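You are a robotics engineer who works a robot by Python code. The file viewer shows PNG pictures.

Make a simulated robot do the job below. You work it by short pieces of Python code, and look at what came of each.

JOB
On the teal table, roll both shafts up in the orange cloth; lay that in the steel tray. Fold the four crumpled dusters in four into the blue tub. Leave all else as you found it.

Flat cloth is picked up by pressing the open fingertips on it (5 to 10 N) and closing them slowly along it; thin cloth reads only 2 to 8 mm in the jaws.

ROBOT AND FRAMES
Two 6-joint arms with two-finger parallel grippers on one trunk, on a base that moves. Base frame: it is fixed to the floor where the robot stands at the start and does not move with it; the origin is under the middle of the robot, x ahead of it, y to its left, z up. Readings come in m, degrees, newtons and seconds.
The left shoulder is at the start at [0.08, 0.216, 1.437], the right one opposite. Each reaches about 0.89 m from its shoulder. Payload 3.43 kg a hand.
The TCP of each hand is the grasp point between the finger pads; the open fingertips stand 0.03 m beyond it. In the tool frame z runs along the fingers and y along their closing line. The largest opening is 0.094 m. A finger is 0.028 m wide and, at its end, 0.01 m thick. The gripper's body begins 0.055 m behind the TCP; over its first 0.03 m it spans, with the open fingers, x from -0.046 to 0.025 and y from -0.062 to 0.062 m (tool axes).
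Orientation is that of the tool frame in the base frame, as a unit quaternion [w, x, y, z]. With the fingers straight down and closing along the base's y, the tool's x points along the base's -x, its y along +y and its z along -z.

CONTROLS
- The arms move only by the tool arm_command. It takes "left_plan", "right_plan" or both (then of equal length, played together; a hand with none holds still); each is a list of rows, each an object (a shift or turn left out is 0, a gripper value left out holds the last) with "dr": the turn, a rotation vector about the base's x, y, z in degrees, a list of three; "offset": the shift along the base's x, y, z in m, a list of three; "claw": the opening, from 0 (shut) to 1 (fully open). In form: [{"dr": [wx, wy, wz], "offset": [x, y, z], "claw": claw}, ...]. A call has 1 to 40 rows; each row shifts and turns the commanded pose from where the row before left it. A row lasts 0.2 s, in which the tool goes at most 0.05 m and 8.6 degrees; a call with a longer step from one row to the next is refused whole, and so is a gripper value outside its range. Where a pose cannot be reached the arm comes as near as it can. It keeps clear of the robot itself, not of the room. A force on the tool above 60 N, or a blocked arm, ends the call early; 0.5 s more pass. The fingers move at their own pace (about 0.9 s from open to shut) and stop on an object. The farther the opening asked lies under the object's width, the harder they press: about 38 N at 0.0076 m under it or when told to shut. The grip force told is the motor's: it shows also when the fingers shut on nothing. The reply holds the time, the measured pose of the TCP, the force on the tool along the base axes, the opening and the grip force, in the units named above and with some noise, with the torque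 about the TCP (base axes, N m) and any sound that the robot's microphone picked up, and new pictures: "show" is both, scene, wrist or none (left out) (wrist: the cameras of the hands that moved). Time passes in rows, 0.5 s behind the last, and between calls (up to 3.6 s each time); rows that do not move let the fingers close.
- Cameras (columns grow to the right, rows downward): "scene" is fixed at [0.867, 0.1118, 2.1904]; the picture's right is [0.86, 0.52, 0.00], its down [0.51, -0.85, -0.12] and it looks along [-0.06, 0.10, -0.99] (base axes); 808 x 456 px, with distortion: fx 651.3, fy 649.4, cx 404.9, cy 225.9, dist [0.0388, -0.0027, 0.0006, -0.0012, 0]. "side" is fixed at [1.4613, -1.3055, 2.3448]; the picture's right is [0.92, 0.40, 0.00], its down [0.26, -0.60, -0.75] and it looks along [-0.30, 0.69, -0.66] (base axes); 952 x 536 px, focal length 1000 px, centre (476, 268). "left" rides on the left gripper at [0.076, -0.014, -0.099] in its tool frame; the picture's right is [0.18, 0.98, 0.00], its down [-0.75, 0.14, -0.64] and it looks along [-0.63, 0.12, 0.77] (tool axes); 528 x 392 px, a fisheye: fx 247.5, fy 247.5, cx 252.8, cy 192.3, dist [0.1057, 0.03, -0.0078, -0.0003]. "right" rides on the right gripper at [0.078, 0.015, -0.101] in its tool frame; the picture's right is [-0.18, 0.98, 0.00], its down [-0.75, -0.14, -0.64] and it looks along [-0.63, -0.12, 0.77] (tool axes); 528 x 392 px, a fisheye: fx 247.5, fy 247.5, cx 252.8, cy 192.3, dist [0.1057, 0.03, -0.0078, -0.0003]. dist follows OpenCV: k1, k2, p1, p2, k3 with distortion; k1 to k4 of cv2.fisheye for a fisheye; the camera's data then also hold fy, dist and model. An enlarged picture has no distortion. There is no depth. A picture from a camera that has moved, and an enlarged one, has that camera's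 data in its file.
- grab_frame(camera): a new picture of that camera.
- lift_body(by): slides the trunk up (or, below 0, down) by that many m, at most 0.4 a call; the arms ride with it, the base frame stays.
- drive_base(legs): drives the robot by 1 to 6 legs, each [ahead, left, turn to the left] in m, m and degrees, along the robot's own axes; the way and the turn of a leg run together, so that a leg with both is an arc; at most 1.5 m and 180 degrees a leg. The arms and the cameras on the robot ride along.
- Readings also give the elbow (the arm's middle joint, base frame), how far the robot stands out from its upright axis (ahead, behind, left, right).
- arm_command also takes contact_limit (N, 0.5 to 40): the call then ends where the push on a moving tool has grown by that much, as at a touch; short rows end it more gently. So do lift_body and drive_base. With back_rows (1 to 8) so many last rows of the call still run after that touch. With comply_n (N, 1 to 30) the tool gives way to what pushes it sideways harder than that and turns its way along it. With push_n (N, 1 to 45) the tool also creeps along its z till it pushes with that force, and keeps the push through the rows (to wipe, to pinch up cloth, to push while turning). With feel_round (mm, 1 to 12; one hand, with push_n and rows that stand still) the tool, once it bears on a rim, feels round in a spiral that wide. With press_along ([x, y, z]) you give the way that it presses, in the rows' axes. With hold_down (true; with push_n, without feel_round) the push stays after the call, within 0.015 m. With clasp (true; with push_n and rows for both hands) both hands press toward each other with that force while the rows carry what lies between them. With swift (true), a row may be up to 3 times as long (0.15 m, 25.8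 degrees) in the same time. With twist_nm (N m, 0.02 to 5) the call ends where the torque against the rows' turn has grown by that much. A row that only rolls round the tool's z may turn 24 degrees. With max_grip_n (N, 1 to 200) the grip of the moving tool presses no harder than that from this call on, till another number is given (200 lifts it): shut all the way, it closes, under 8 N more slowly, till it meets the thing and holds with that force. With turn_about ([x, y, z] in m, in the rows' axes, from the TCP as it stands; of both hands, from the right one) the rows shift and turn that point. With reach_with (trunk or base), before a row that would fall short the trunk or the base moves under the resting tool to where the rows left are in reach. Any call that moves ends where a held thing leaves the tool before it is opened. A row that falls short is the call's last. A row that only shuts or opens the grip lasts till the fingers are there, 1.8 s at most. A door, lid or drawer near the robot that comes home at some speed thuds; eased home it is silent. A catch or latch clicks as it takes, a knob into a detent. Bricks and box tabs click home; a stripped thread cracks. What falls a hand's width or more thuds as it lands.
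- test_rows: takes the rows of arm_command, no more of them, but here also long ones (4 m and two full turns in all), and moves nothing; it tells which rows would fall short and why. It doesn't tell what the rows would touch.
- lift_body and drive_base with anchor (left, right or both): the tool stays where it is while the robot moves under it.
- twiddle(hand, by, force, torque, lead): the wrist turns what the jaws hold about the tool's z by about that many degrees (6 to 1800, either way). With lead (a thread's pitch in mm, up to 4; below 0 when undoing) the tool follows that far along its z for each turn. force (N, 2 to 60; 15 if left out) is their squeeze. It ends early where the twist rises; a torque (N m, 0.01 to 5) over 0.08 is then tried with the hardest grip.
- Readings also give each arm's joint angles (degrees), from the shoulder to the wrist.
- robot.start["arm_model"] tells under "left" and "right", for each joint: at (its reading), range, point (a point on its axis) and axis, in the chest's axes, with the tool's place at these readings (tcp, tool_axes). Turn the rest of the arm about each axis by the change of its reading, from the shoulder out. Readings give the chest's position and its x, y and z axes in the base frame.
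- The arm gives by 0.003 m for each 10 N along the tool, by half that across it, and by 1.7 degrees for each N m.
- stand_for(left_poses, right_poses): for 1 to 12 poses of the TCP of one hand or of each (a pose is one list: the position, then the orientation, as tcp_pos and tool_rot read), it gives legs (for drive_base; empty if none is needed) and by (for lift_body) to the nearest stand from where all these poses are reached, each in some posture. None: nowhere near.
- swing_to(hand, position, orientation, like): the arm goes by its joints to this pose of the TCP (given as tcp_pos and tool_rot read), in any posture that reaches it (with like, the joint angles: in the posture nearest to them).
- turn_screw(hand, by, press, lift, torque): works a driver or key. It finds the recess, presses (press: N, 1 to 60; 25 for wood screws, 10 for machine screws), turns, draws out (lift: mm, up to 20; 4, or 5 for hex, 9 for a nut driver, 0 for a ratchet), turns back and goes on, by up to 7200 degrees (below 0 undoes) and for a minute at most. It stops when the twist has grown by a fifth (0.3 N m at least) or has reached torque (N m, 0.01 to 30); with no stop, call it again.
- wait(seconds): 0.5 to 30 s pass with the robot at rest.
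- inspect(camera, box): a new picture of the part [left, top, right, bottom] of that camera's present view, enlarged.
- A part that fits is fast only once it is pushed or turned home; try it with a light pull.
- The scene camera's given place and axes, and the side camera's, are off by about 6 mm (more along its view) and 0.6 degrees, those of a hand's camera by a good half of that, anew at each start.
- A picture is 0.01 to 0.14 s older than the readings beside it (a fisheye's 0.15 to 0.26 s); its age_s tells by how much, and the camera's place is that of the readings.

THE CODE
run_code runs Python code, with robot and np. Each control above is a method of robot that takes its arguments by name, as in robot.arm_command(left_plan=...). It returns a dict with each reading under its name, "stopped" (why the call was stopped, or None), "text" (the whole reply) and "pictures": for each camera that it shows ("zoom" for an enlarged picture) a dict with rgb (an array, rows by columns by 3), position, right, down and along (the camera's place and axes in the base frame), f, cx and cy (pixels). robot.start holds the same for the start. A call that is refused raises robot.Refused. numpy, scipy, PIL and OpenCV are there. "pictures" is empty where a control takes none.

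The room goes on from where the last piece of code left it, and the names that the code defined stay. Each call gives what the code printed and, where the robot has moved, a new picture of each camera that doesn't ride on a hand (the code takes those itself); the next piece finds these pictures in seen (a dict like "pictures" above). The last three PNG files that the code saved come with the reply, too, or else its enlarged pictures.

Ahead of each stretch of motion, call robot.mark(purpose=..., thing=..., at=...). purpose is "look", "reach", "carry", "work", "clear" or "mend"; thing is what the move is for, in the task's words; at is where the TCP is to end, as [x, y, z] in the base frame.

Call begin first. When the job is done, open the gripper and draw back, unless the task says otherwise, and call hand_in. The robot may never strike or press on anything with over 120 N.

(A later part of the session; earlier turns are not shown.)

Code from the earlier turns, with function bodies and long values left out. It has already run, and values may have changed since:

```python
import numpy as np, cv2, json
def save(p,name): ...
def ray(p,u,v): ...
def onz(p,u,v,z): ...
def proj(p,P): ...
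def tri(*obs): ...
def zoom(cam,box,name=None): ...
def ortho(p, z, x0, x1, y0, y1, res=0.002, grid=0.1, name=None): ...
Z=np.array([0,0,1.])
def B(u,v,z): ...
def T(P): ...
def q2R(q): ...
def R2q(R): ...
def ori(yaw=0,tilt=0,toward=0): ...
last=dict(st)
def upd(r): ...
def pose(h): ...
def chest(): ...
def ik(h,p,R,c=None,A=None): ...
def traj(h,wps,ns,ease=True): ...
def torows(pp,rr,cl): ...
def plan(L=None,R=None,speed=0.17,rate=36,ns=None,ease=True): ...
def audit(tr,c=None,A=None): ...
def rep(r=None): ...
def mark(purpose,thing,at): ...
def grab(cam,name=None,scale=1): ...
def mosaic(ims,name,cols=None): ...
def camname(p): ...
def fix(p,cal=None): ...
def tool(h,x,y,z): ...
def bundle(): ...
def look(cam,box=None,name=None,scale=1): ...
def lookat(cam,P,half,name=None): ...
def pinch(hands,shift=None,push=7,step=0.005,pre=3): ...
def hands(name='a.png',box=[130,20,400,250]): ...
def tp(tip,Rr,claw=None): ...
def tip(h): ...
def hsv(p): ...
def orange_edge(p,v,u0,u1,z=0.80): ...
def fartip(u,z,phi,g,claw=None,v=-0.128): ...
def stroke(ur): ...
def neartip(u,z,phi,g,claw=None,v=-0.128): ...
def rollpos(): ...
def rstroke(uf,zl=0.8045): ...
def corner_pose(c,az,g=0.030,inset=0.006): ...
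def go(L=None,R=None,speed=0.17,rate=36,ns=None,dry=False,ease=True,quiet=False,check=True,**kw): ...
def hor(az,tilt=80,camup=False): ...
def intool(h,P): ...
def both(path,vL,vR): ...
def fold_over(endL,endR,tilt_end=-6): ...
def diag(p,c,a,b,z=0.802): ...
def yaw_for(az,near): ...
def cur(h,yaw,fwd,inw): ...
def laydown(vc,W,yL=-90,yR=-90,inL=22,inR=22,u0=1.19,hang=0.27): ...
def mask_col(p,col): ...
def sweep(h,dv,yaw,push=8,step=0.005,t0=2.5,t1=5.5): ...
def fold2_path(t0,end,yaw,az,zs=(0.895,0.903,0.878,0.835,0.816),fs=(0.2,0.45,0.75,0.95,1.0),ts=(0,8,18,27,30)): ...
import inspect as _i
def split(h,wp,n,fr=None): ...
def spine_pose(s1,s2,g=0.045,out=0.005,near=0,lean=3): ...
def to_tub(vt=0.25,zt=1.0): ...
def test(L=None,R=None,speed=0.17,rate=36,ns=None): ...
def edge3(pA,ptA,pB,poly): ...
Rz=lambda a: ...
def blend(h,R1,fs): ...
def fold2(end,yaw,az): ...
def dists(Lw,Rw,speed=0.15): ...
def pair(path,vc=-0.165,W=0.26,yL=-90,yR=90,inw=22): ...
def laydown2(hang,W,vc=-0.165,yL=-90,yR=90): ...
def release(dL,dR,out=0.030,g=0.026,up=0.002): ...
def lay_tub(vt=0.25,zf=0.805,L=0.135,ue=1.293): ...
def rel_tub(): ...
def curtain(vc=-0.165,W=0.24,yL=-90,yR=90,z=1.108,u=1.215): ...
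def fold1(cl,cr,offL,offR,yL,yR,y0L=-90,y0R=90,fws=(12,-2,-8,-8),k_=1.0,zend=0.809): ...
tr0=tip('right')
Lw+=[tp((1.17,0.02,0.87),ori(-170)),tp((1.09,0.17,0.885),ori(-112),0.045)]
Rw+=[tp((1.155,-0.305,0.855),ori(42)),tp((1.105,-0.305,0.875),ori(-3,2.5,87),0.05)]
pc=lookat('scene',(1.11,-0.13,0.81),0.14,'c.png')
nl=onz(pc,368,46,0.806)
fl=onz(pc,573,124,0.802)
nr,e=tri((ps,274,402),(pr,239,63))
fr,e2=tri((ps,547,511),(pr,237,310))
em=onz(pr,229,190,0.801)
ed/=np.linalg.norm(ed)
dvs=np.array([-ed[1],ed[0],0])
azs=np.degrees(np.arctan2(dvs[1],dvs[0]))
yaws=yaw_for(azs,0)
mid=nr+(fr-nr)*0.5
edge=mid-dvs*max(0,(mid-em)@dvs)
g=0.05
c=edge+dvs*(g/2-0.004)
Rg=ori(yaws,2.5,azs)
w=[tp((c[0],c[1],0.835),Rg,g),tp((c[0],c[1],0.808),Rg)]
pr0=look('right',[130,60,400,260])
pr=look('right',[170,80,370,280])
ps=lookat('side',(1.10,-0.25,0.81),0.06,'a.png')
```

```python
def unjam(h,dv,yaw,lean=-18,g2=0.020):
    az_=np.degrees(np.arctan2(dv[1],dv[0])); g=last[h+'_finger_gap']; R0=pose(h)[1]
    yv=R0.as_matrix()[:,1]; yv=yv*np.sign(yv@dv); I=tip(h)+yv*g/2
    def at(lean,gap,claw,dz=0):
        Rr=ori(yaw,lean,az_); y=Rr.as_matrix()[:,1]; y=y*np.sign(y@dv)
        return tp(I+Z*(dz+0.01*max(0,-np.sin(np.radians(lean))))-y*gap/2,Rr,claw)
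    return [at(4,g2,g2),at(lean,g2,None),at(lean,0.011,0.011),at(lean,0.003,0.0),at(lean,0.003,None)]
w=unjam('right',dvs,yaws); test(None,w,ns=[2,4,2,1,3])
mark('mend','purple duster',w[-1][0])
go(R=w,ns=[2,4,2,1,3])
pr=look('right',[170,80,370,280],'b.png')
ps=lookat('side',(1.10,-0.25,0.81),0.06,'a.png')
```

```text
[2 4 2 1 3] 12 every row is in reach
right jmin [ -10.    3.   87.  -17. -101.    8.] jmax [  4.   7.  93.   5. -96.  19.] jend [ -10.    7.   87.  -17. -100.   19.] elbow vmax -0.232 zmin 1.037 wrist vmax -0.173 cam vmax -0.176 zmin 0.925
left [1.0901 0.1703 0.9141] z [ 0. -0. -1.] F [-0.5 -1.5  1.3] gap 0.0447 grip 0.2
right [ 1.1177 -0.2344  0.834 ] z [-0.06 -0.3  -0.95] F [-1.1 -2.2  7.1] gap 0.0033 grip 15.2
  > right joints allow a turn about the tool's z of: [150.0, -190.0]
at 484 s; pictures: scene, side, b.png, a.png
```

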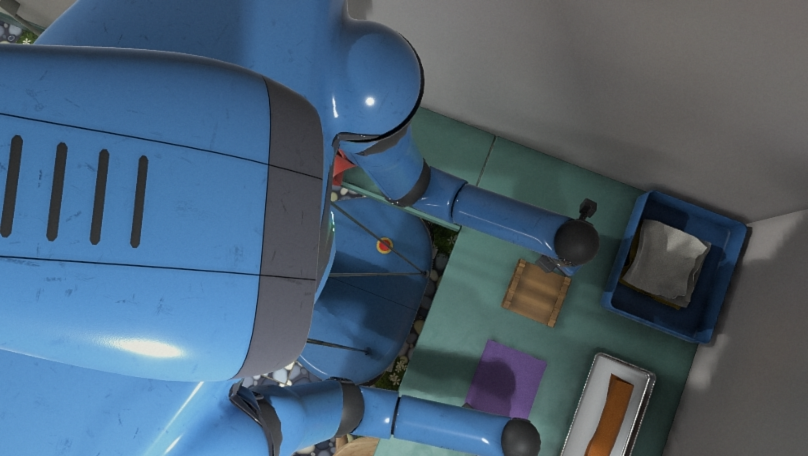

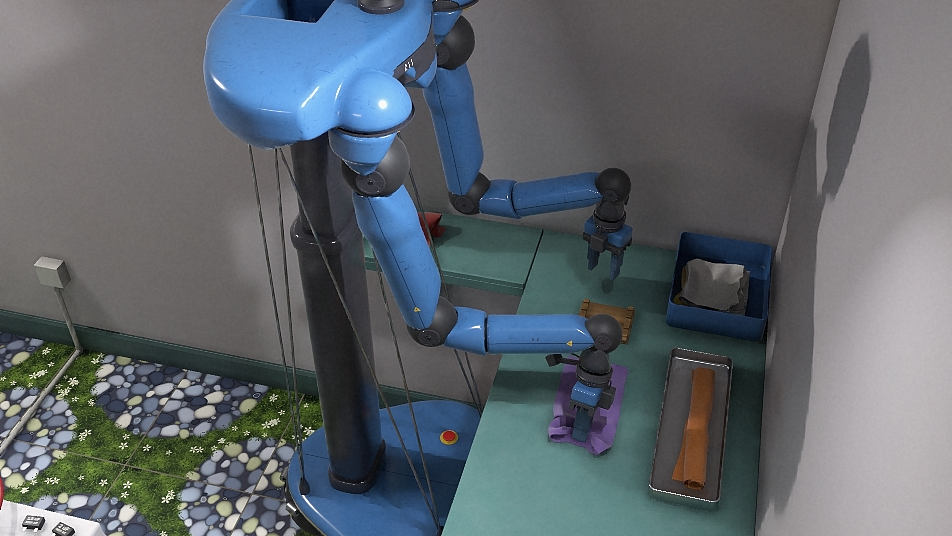

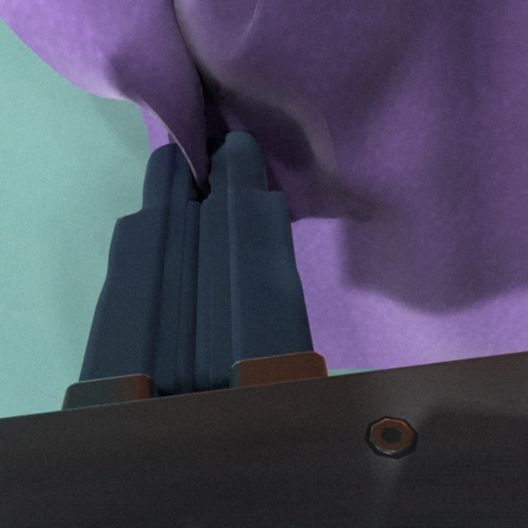

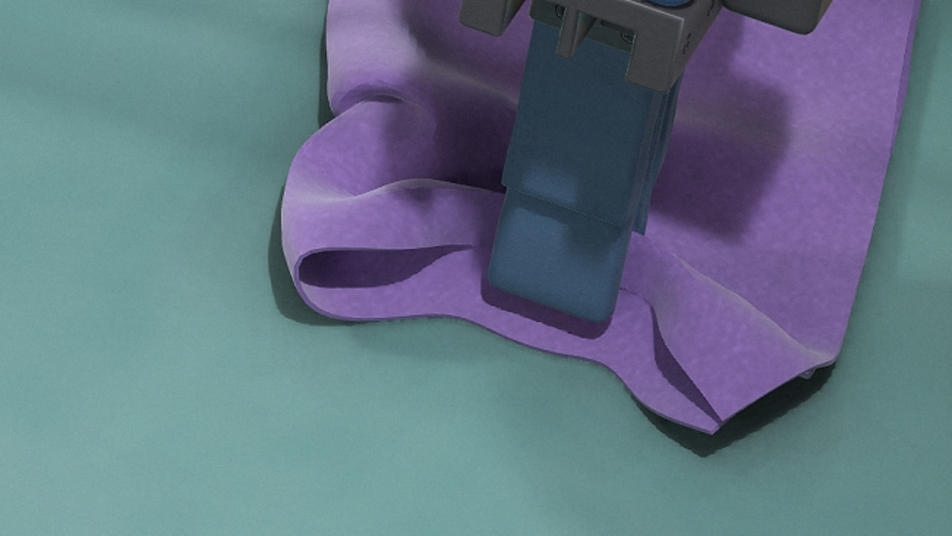

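```python
ax=np.array([0.03,1,0]); ax/=np.linalg.norm(ax); az=88.3; yaw=-1.7
end=np.array([1.116,-0.066,0.804]); t0=tip('right')
w=[]
for f,z,t,y in zip((0.06,0.25,0.48,0.76,0.95,1.0),(0.848,0.880,0.887,0.868,0.833,0.816),(10,6,6,11,16,20),(-9,-6,-4,-2,-1,-1)):
    q=t0+(end-t0)*f; q[2]=z; w.append(tp(q,ori(y,t,y+270)))
test(None,w,0.14)
mark('work','purple duster',w[-1][0])
go(R=w[:2],speed=0.12)
ps=lookat('side',(1.11,-0.21,0.84),0.08,'a.png')
pr=look('right',[100,20,400,280],'b.png')
```

```text
[2 2 2 2 2 1] 11 every row is in reach
right jmin [ -34.    6.   74.  -17. -113.   14.] jmax [  -8.   18.  103.   -6. -101.   33.] jend [ -34.   18.   74.  -17. -103.   33.] elbow vmax -0.165 zmin 1.041 wrist vmax 0.014 cam vmax -0.006 zmin 0.926
left [1.0906 0.1706 0.9139] z [-0. -0. -1.] F [-0.7 -1.6  1.5] gap 0.0447 grip 0.1
right [ 1.1161 -0.1945  0.9078] z [-0.01 -0.1  -0.99] F [-1.9 -0.1  1. ] gap 0.0033 grip 14.7
  > right joints allow a turn about the tool's z of: [150.0, -180.0]
at 486 s; pictures: scene, side, a.png, b.png
```

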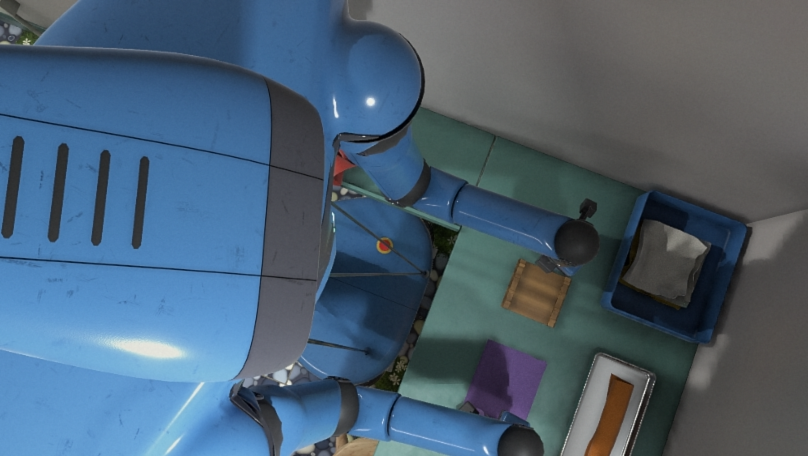

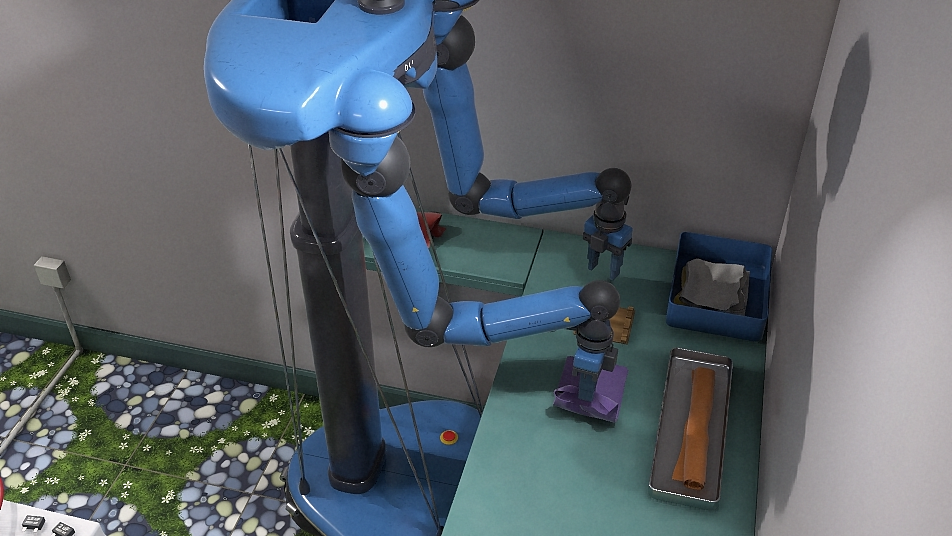

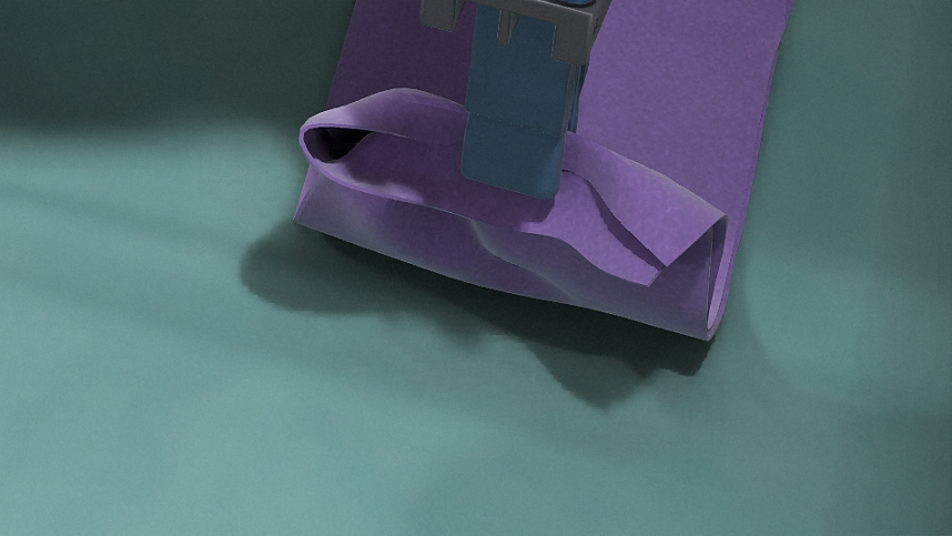

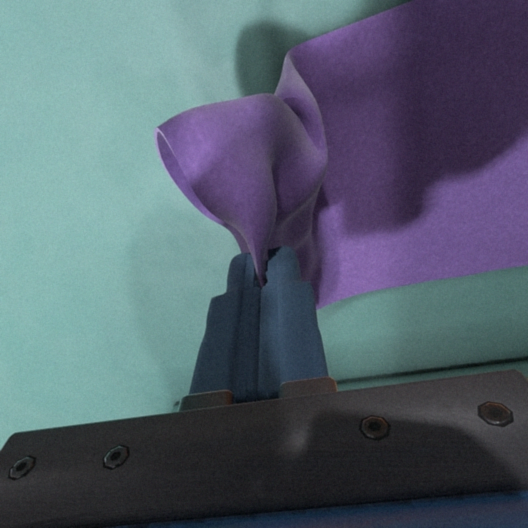

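```python
end=np.array([1.116,-0.072,0.804]); w=[]
for f,z,t,y in zip((0.48,0.76,0.95,1.0),(0.886,0.866,0.833,0.816),(6,11,16,20),(-4,-2,-1,0)):
    q=t0+(end-t0)*f; q[2]=z; w.append(tp(q,ori(y,t,y+270)))
go(R=w,speed=0.13)
ps0=lookat('side',(1.12,-0.1,0.82),0.09,'c.png')
ax=np.array([0,1.,0]); az=90; yaw=0; t1=tip('right')
w2=[tp(t1+ax*0.001,ori(yaw,10,az+180),0.03),tp(np.array([*(t1+ax*0.002)[:2],0.8155]),ori(yaw,3,az),None)]
mark('clear','purple duster',w2[-1][0])
go(R=w2,ns=[3,2])
ps=lookat('side',(1.12,-0.1,0.82),0.09,'a.png')
pr=look('right',[130,20,400,260],'b.png')
```

```text
left [1.0906 0.1707 0.9138] z [-0. -0. -1.] F [-0.5 -1.9  1.4] gap 0.0447 grip 0.0
right [ 1.1158 -0.0625  0.8441] z [ 0.   -0.34 -0.94] F [-1.1  0.8  2.6] gap 0.0033 grip 15.2
  > right joints allow a turn about the tool's z of: [140.0, -200.0]
left [1.0903 0.1699 0.9142] z [-0. -0. -1.] F [-0.4 -1.8  0.9] gap 0.0447 grip 0.1
right [ 1.1162 -0.0729  0.8459] z [-0.    0.05 -1.  ] F [-0.9  0.9  1.5] gap 0.0301 grip 0.1
  > right joints allow a turn about the tool's z of: [140.0, -190.0]
at 489 s; pictures: scene, side, c.png, a.png, b.png
```

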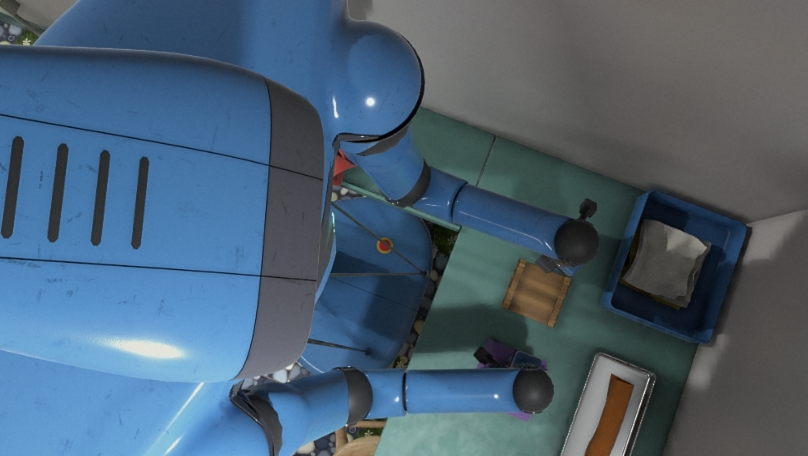

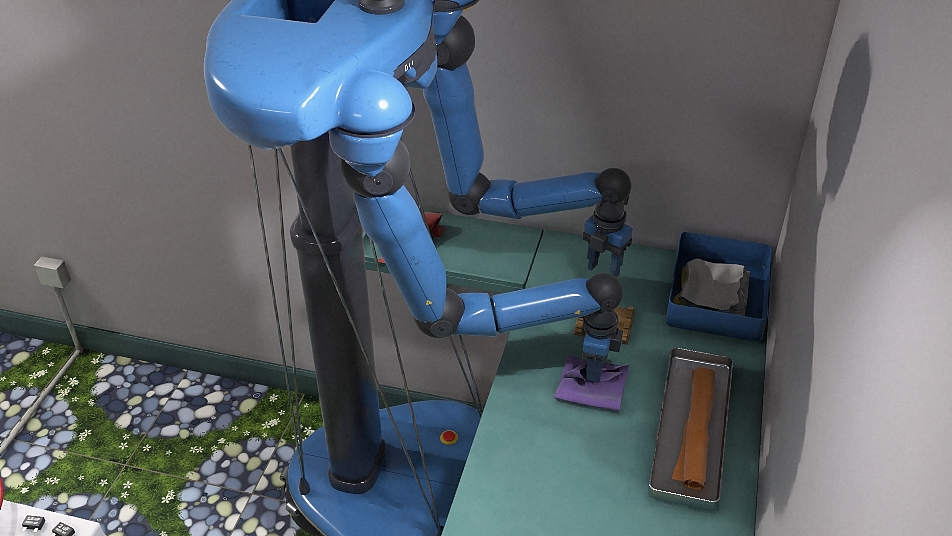

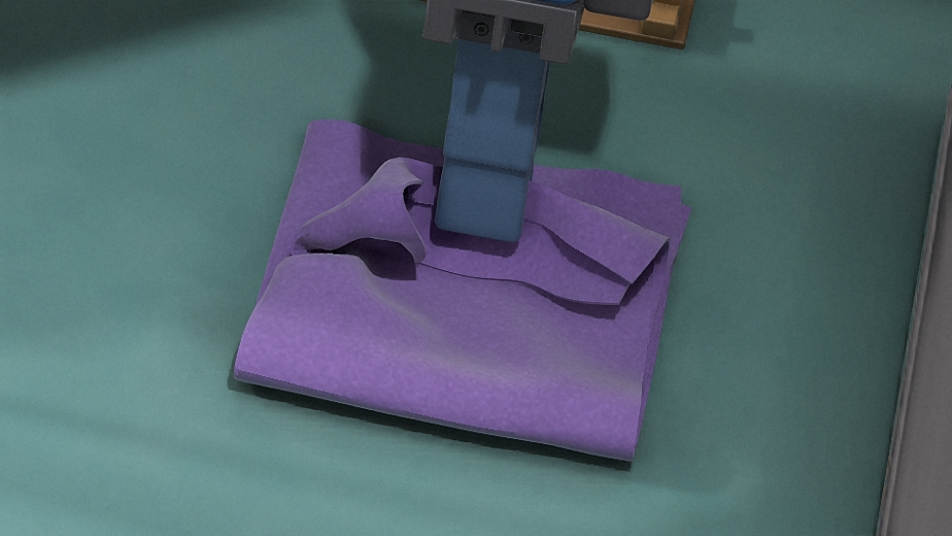

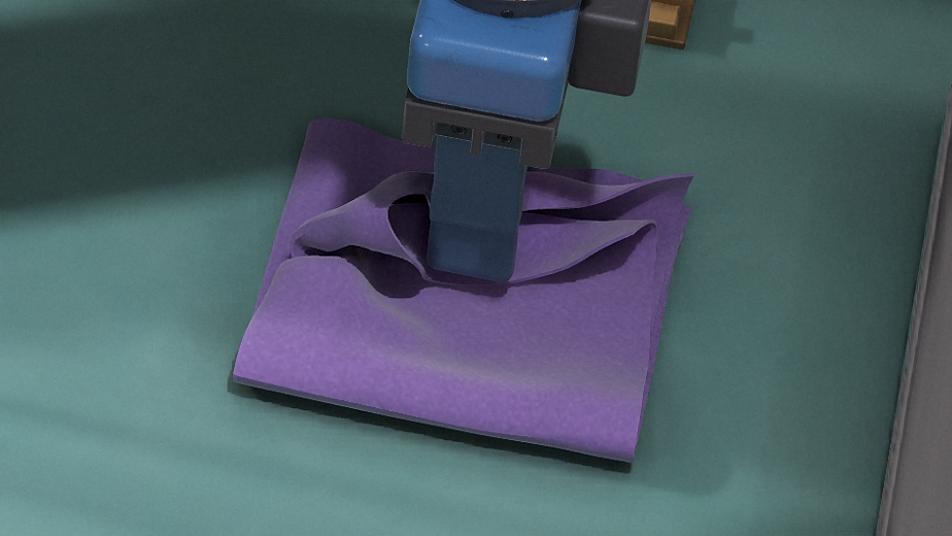

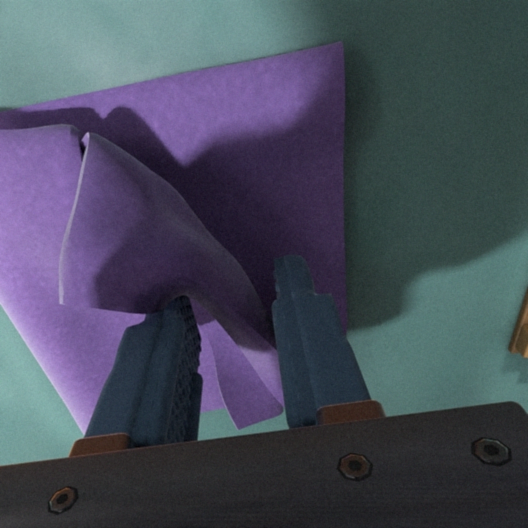

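```python
Rr=ori(yaw,3,az)
w=[tp((1.102,-0.056,0.817),Rr),tp((1.082,-0.036,0.816),Rr),tp((1.062,-0.010,0.817),Rr),tp((1.058,-0.002,0.86),Rr)]
mark('work','purple duster',w[-1][0])
go(R=w,speed=0.08)
ps=lookat('side',(1.12,-0.1,0.82),0.09,'a.png')
pr=look('right',[60,20,400,300],'b.png')
pc=lookat('scene',(1.12,-0.1,0.82),0.11,'c.png')
```

```text
left [1.0904 0.1704 0.9139] z [-0. -0. -1.] F [-0.3 -1.9  1.3] gap 0.0447 grip 0.0
right [ 1.0581 -0.0028  0.8902] z [-0.    0.05 -1.  ] F [-0.7 -0.1  1. ] gap 0.0301 grip 0.1
  > right joints allow a turn about the tool's z of: [130.0, -200.0]
at 491 s; pictures: scene, side, a.png, b.png, c.png
```

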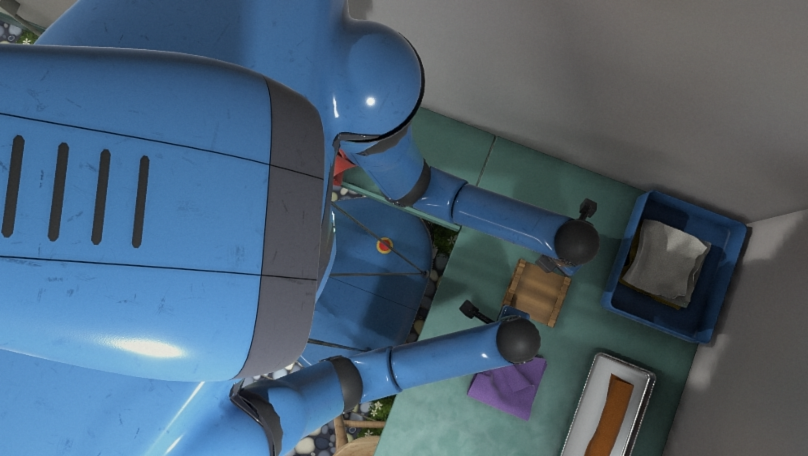

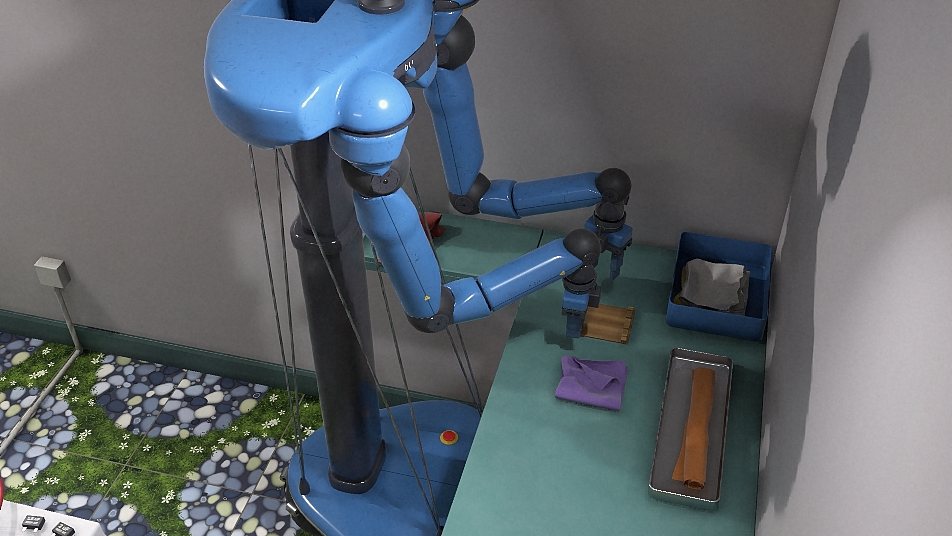

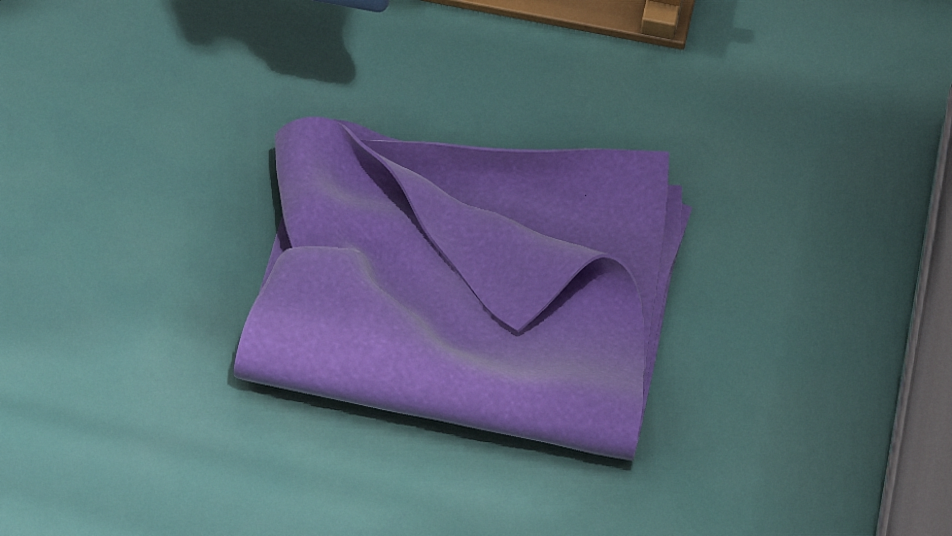

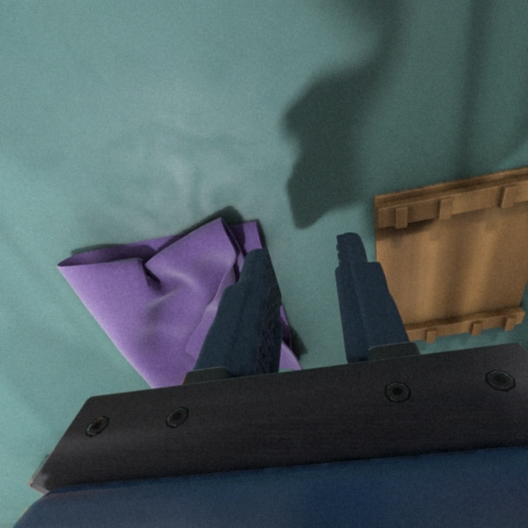

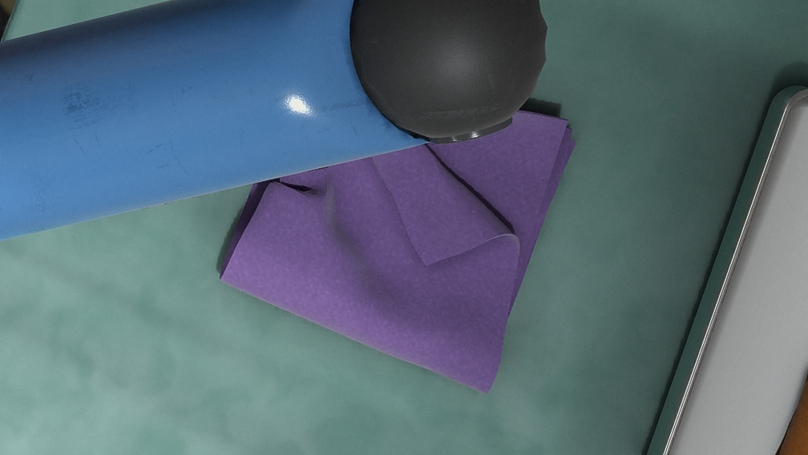

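```python
print(pose('left'),pose('right'))
```

```text
(array([1.0904, 0.1704, 0.9139]), Rotation.from_matrix(array([[ 0.3758,  0.9267, -0.0008],
                            [ 0.9267, -0.3758, -0.0027],
                            [-0.0028,  0.0003, -1.    ]]))) (array([ 1.0581, -0.0028,  0.8902]), Rotation.from_matrix(array([[-1.    ,  0.001 , -0.002 ],
                            [ 0.0009,  0.9987,  0.0503],
                            [ 0.0021,  0.0503, -0.9987]])))
at 491 s; pictures: none, as the robot has not moved
```

```python
ps=lookat('side',(1.12,-0.10,0.81),0.11,'a.png')
pc=lookat('scene',(1.12,-0.10,0.81),0.12,'b.png')
pf=look('side',None,'c.png')
```

```text
at 491 s; pictures: a.png, b.png, c.png
```

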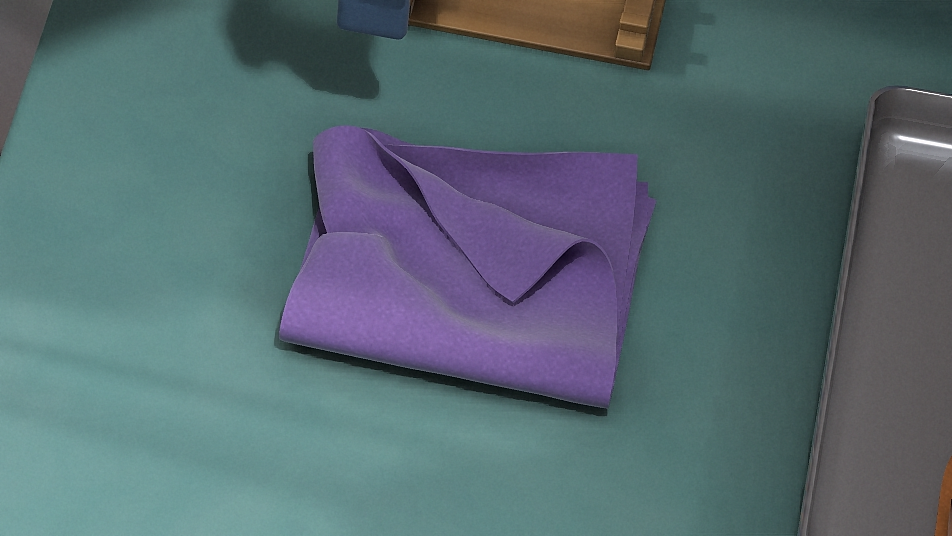

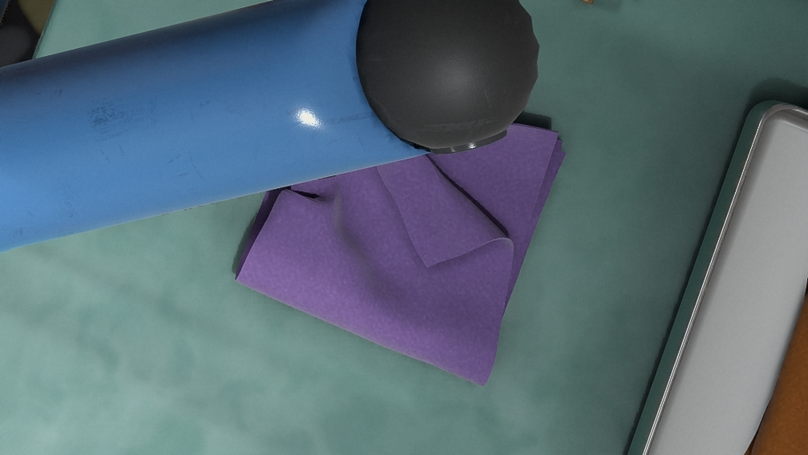

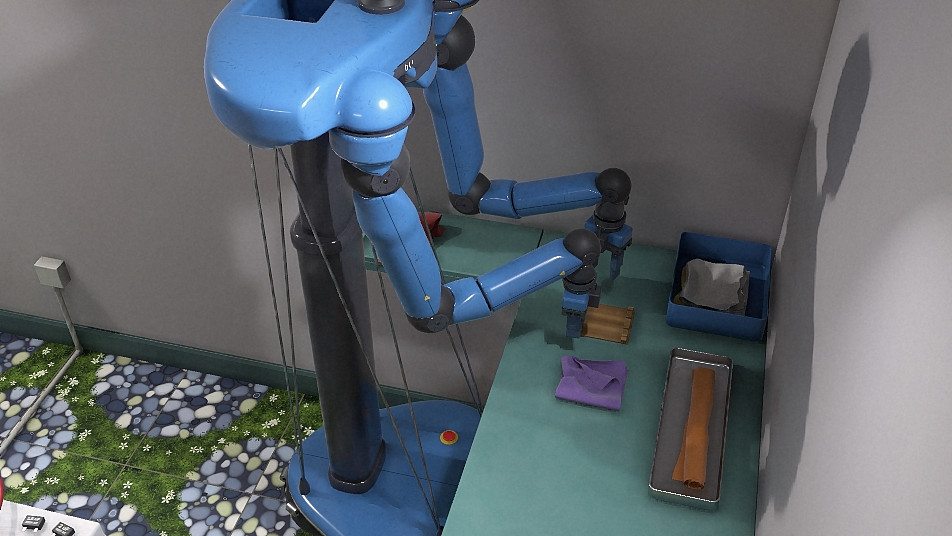

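```python
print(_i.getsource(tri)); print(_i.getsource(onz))
for a,b in [((280,338),(236,277)),((609,406),(485,385)),((513,303),(427,266)),((600,246),(510,241)),((637,155),(558,133))]:
    print(tri([(ps,a),(pc,b)]) if False else '', onz(ps,a,0.81),onz(pc,b,0.81))
```

```text
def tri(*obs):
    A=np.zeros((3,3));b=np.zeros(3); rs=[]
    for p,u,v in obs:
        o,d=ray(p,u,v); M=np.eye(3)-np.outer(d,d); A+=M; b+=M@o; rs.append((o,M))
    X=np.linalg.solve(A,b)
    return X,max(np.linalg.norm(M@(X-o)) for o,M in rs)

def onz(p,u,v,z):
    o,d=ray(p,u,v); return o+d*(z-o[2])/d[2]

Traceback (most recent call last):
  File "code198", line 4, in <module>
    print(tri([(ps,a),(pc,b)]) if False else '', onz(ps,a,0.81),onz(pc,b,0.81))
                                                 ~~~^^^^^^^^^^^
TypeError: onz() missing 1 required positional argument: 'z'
at 491 s; pictures: none, as the robot has not moved
```

```python
for a,b in [((280,338),(236,277)),((609,406),(485,385)),((513,303),(427,266)),((600,246),(510,241)),((637,155),(558,133))]:
    print(tri((ps,*a),(pc,*b)), onz(ps,*a,0.81),onz(pc,*b,0.81))
print(onz(ps,315,150,0.81),onz(ps,372,135,0.815),onz(ps,318,237,0.81),onz(ps,380,236,0.815))
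```

```text
(array([ 1.0485, -0.1529,  0.8059]), np.float64(0.00012405150651759755)) [ 1.0489 -0.1565  0.81  ] [ 1.0481 -0.1524  0.81  ]
(array([ 1.1823, -0.1565,  0.8079]), np.float64(0.0011437517611851196)) [ 1.1813 -0.1588  0.81  ] [ 1.183 -0.156  0.81 ]
(array([ 1.136 , -0.1122,  0.8075]), np.float64(0.00017743357175786637)) [ 1.136  -0.1145  0.81  ] [ 1.1357 -0.112   0.81  ]
(array([ 1.1668, -0.0848,  0.8211]), np.float64(0.0011055123298949851)) [ 1.1652 -0.0749  0.81  ] [ 1.1703 -0.085   0.81  ]
(array([ 1.173 , -0.0258,  0.8158]), np.float64(0.00020919589993945896)) [ 1.1725 -0.0203  0.81  ] [ 1.1744 -0.0258  0.81  ]
[ 1.0428 -0.0511  0.81  ] [ 1.0647 -0.0415  0.815 ] [ 1.0532 -0.0989  0.81  ] [ 1.0781 -0.0966  0.815 ]
at 491 s; pictures: none, as the robot has not moved
```

```python
s1=np.array([1.0465,-0.1545,0]); s2=np.array([1.1790,-0.1580,0])
c,n,a,y,Rs=spine_pose(s1,s2,0.043); print(c,n,a,y)
L=[tp((1.098,0.07,0.905),ori(-80),0.043),tp((1.108,-0.06,0.895),ori(-30),0.043),tp((c[0],c[1],0.85),Rs,0.043),tp((c[0],c[1],0.814),Rs,0.043)]
Rr=[tp((1.08,-0.13,0.93),ori(5,8,20),0.035),tp((1.10,-0.30,0.96),ori(15,25,20),0.04),tp((1.12,-0.36,0.955),hor(20,35),0.042),tp((1.12,-0.37,0.955),hor(20,35),0.042)]
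test(L,Rr,0.2,rate=40)
```

```text
[ 1.1132 -0.1398  0.    ] [0.0264 0.9997 0.    ] 88.4868784439317 -1.513121556068299
[5 7 4 1] 17 every row is in reach
left jmin [ -42.    2.   64.   -2. -115. -110.] jmax [ -2.  25. 110.   0. -92.  40.] jend [-42.  25.  64.  -2. -92.  40.] elbow vmax 0.183 zmin 1.036 wrist vmax 0.171 cam vmax 0.246 zmin 0.942
right jmin [ -36.   -6.   99.    0. -112.  -45.] jmax [ 33.   7. 129.  27. -94.  37.] jend [ 33.  -4. 122.  27. -94. -45.] elbow vmax -0.198 zmin 1.033 wrist vmax -0.013 cam vmax 0.007 zmin 0.992
at 491 s; pictures: scene, side
```

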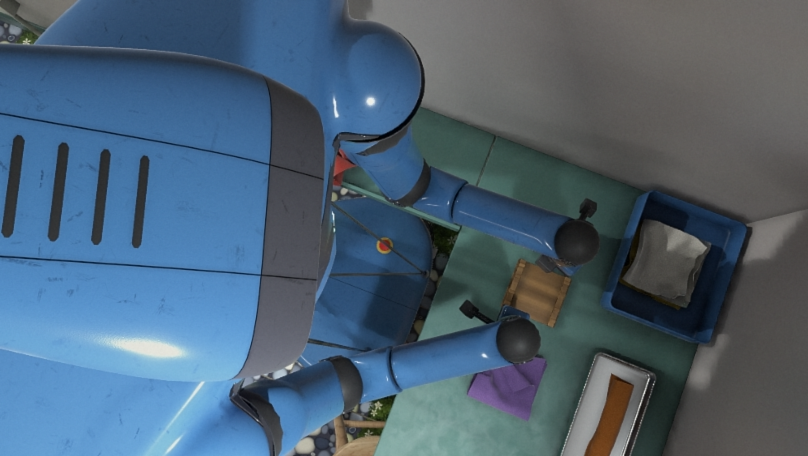

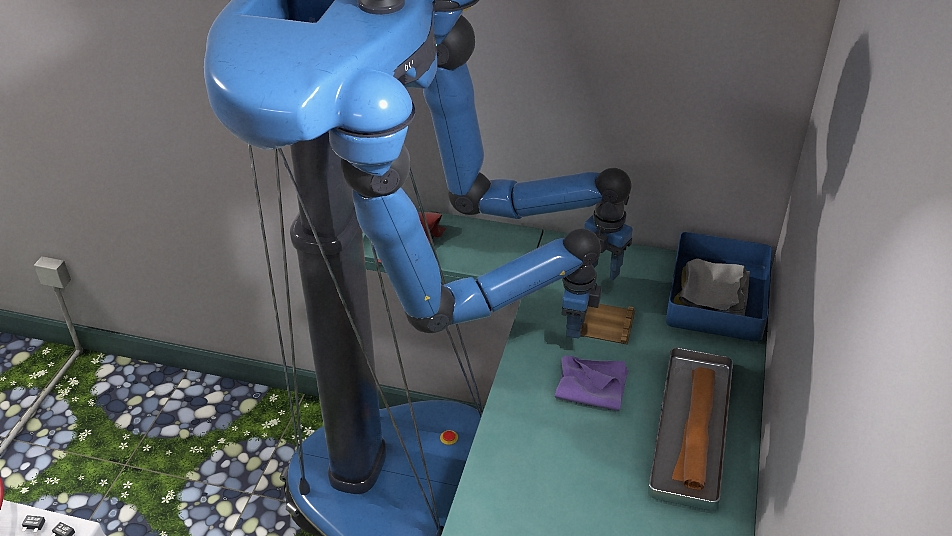

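```python
dists(L,Rr,0.2)
mark('reach','purple duster (folded)',L[-1][0])
r=go(L=L,R=Rr,speed=0.2,rate=40,ns=[5,7,4,2])
ps=lookat('side',(1.12,-0.12,0.81),0.09,'a.png')
pl=look('left',[130,20,400,250],'b.png')
```

```text
[0.176, 0.179, 0.183, 0.189, 0.196, 0.202, 0.21, 0.218, 0.227, 0.236, 0.243, 0.247, 0.249, 0.244, 0.237, 0.234, 0.244, 0.27]
left [ 1.1132 -0.142   0.8441] z [ 0.    0.05 -1.  ] F [ 0.2 -0.8  1.6] gap 0.0447 grip 0.0
right [ 1.1032 -0.376   0.9793] z [ 0.54  0.19 -0.82] F [-0.5  2.3  3.2] gap 0.0431 grip 0.0
  > left joints allow a turn about the tool's z of: [210.0, -130.0]
  > right joints allow a turn about the tool's z of: [210.0, -120.0]
at 495 s; pictures: scene, side, a.png, b.png
```

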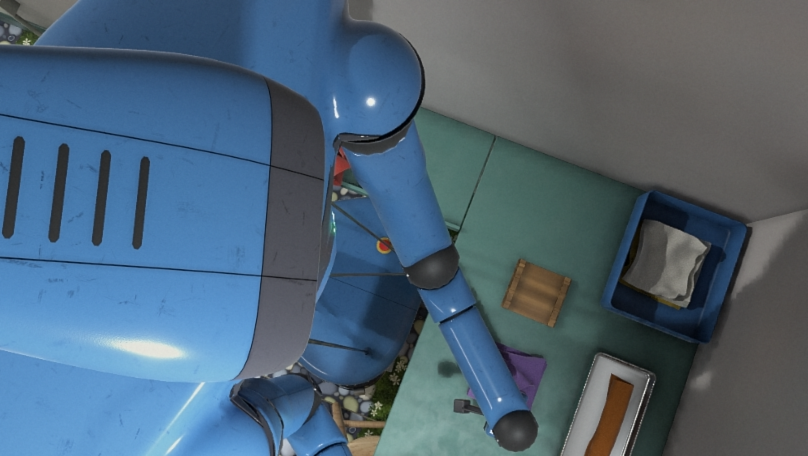

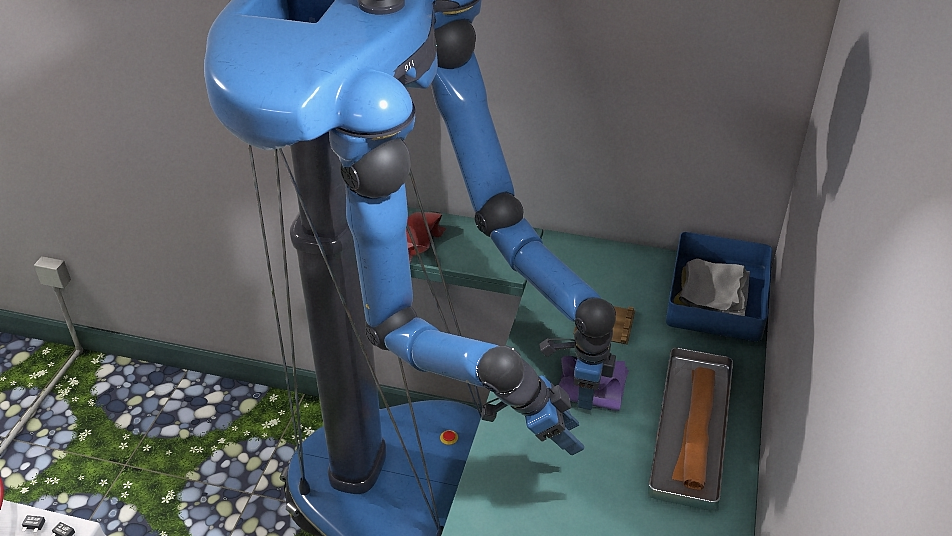

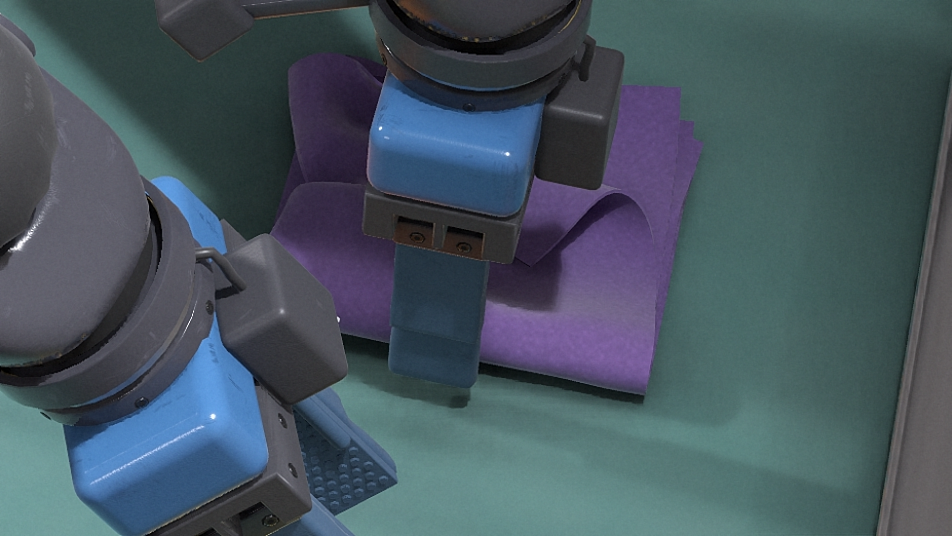

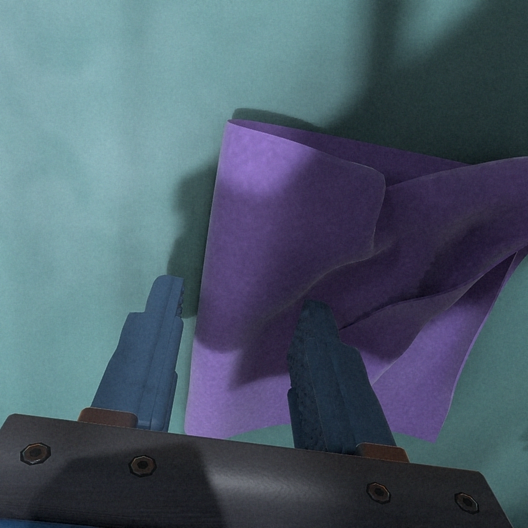

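```python
dv=n.copy(); yaw=y
mark('reach','purple duster (folded)',pose('left')[0]+np.array([0,0.018,-0.012]))
r=sweep('left',dv,yaw,push=8,t0=3,t1=5)
ps=lookat('side',(1.12,-0.10,0.81),0.09,'a.png')
pl=look('left',[130,20,400,250],'b.png')
```

```text
left [ 1.114  -0.124   0.8325] z [ 0.    0.08 -1.  ] F [ 0.2 -2.3  6.5] gap 0.0108 grip 33.7
right [ 1.1029 -0.3761  0.9793] z [ 0.54  0.19 -0.82] F [-0.4  1.3  3. ] gap 0.0431 grip 0.1
  > left joints allow a turn about the tool's z of: [210.0, -130.0]
at 499 s; pictures: scene, side, a.png, b.png
```

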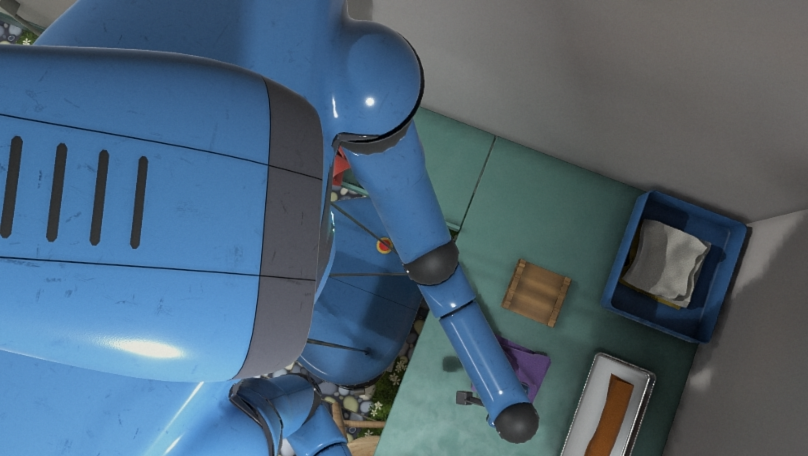

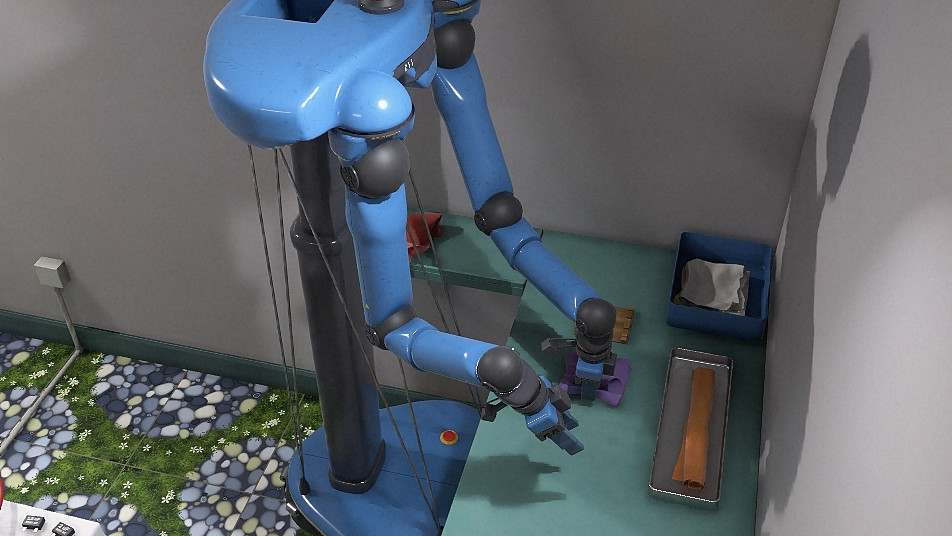

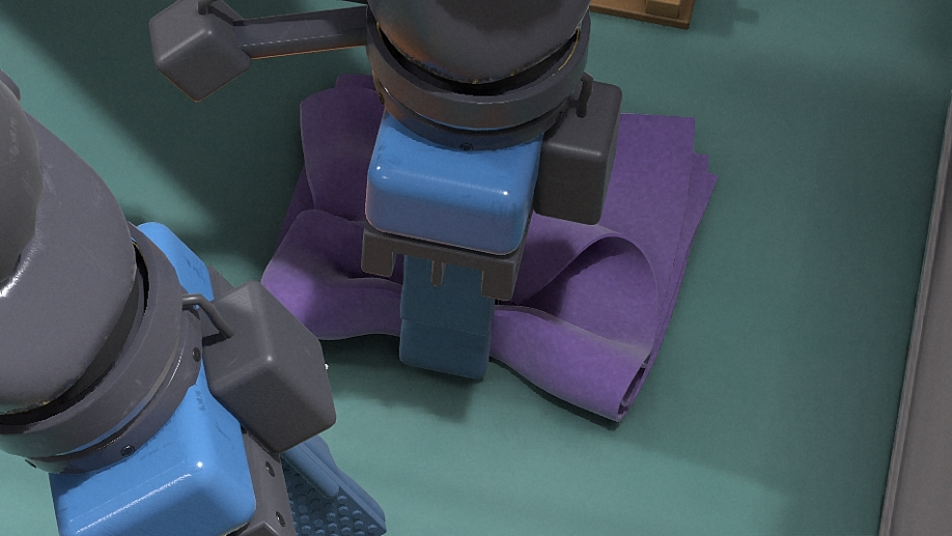

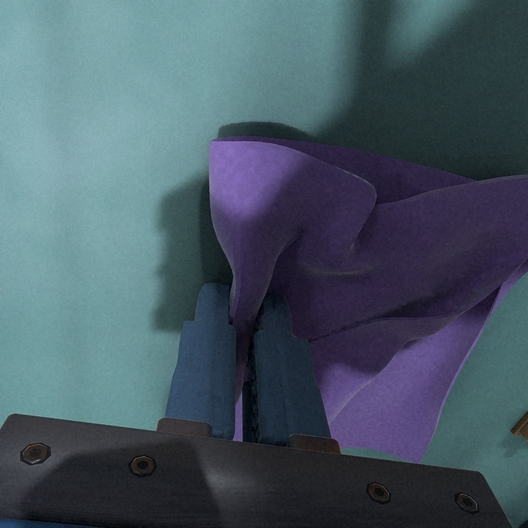

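```python
W=unjam('left',dv,yaw)
for w in W: print(w[0],w[2])
mark('mend','purple duster (grip on the spine)',W[-1][0])
r=go(L=W,ns=[2,4,2,1,3])
ps=lookat('side',(1.12,-0.10,0.81),0.09,'a.png')
pl=look('left',[130,20,400,250],'b.png')
```

```text
[ 1.1139 -0.1282  0.8323] 0.02
[ 1.1142 -0.1163  0.8378] None
[ 1.1143 -0.1121  0.8364] 0.011
[ 1.1144 -0.1083  0.8351] 0.0
[ 1.1144 -0.1083  0.8351] None
left [ 1.1137 -0.1085  0.8355] z [-0.   -0.31 -0.95] F [ 0.2 -2.8  9.1] gap 0.0046 grip 13.5
right [ 1.1027 -0.3762  0.9793] z [ 0.54  0.19 -0.82] F [-1.   1.   2.3] gap 0.0431 grip 0.0
  > left joints allow a turn about the tool's z of: [200.0, -140.0]
at 502 s; pictures: scene, side, a.png, b.png
```

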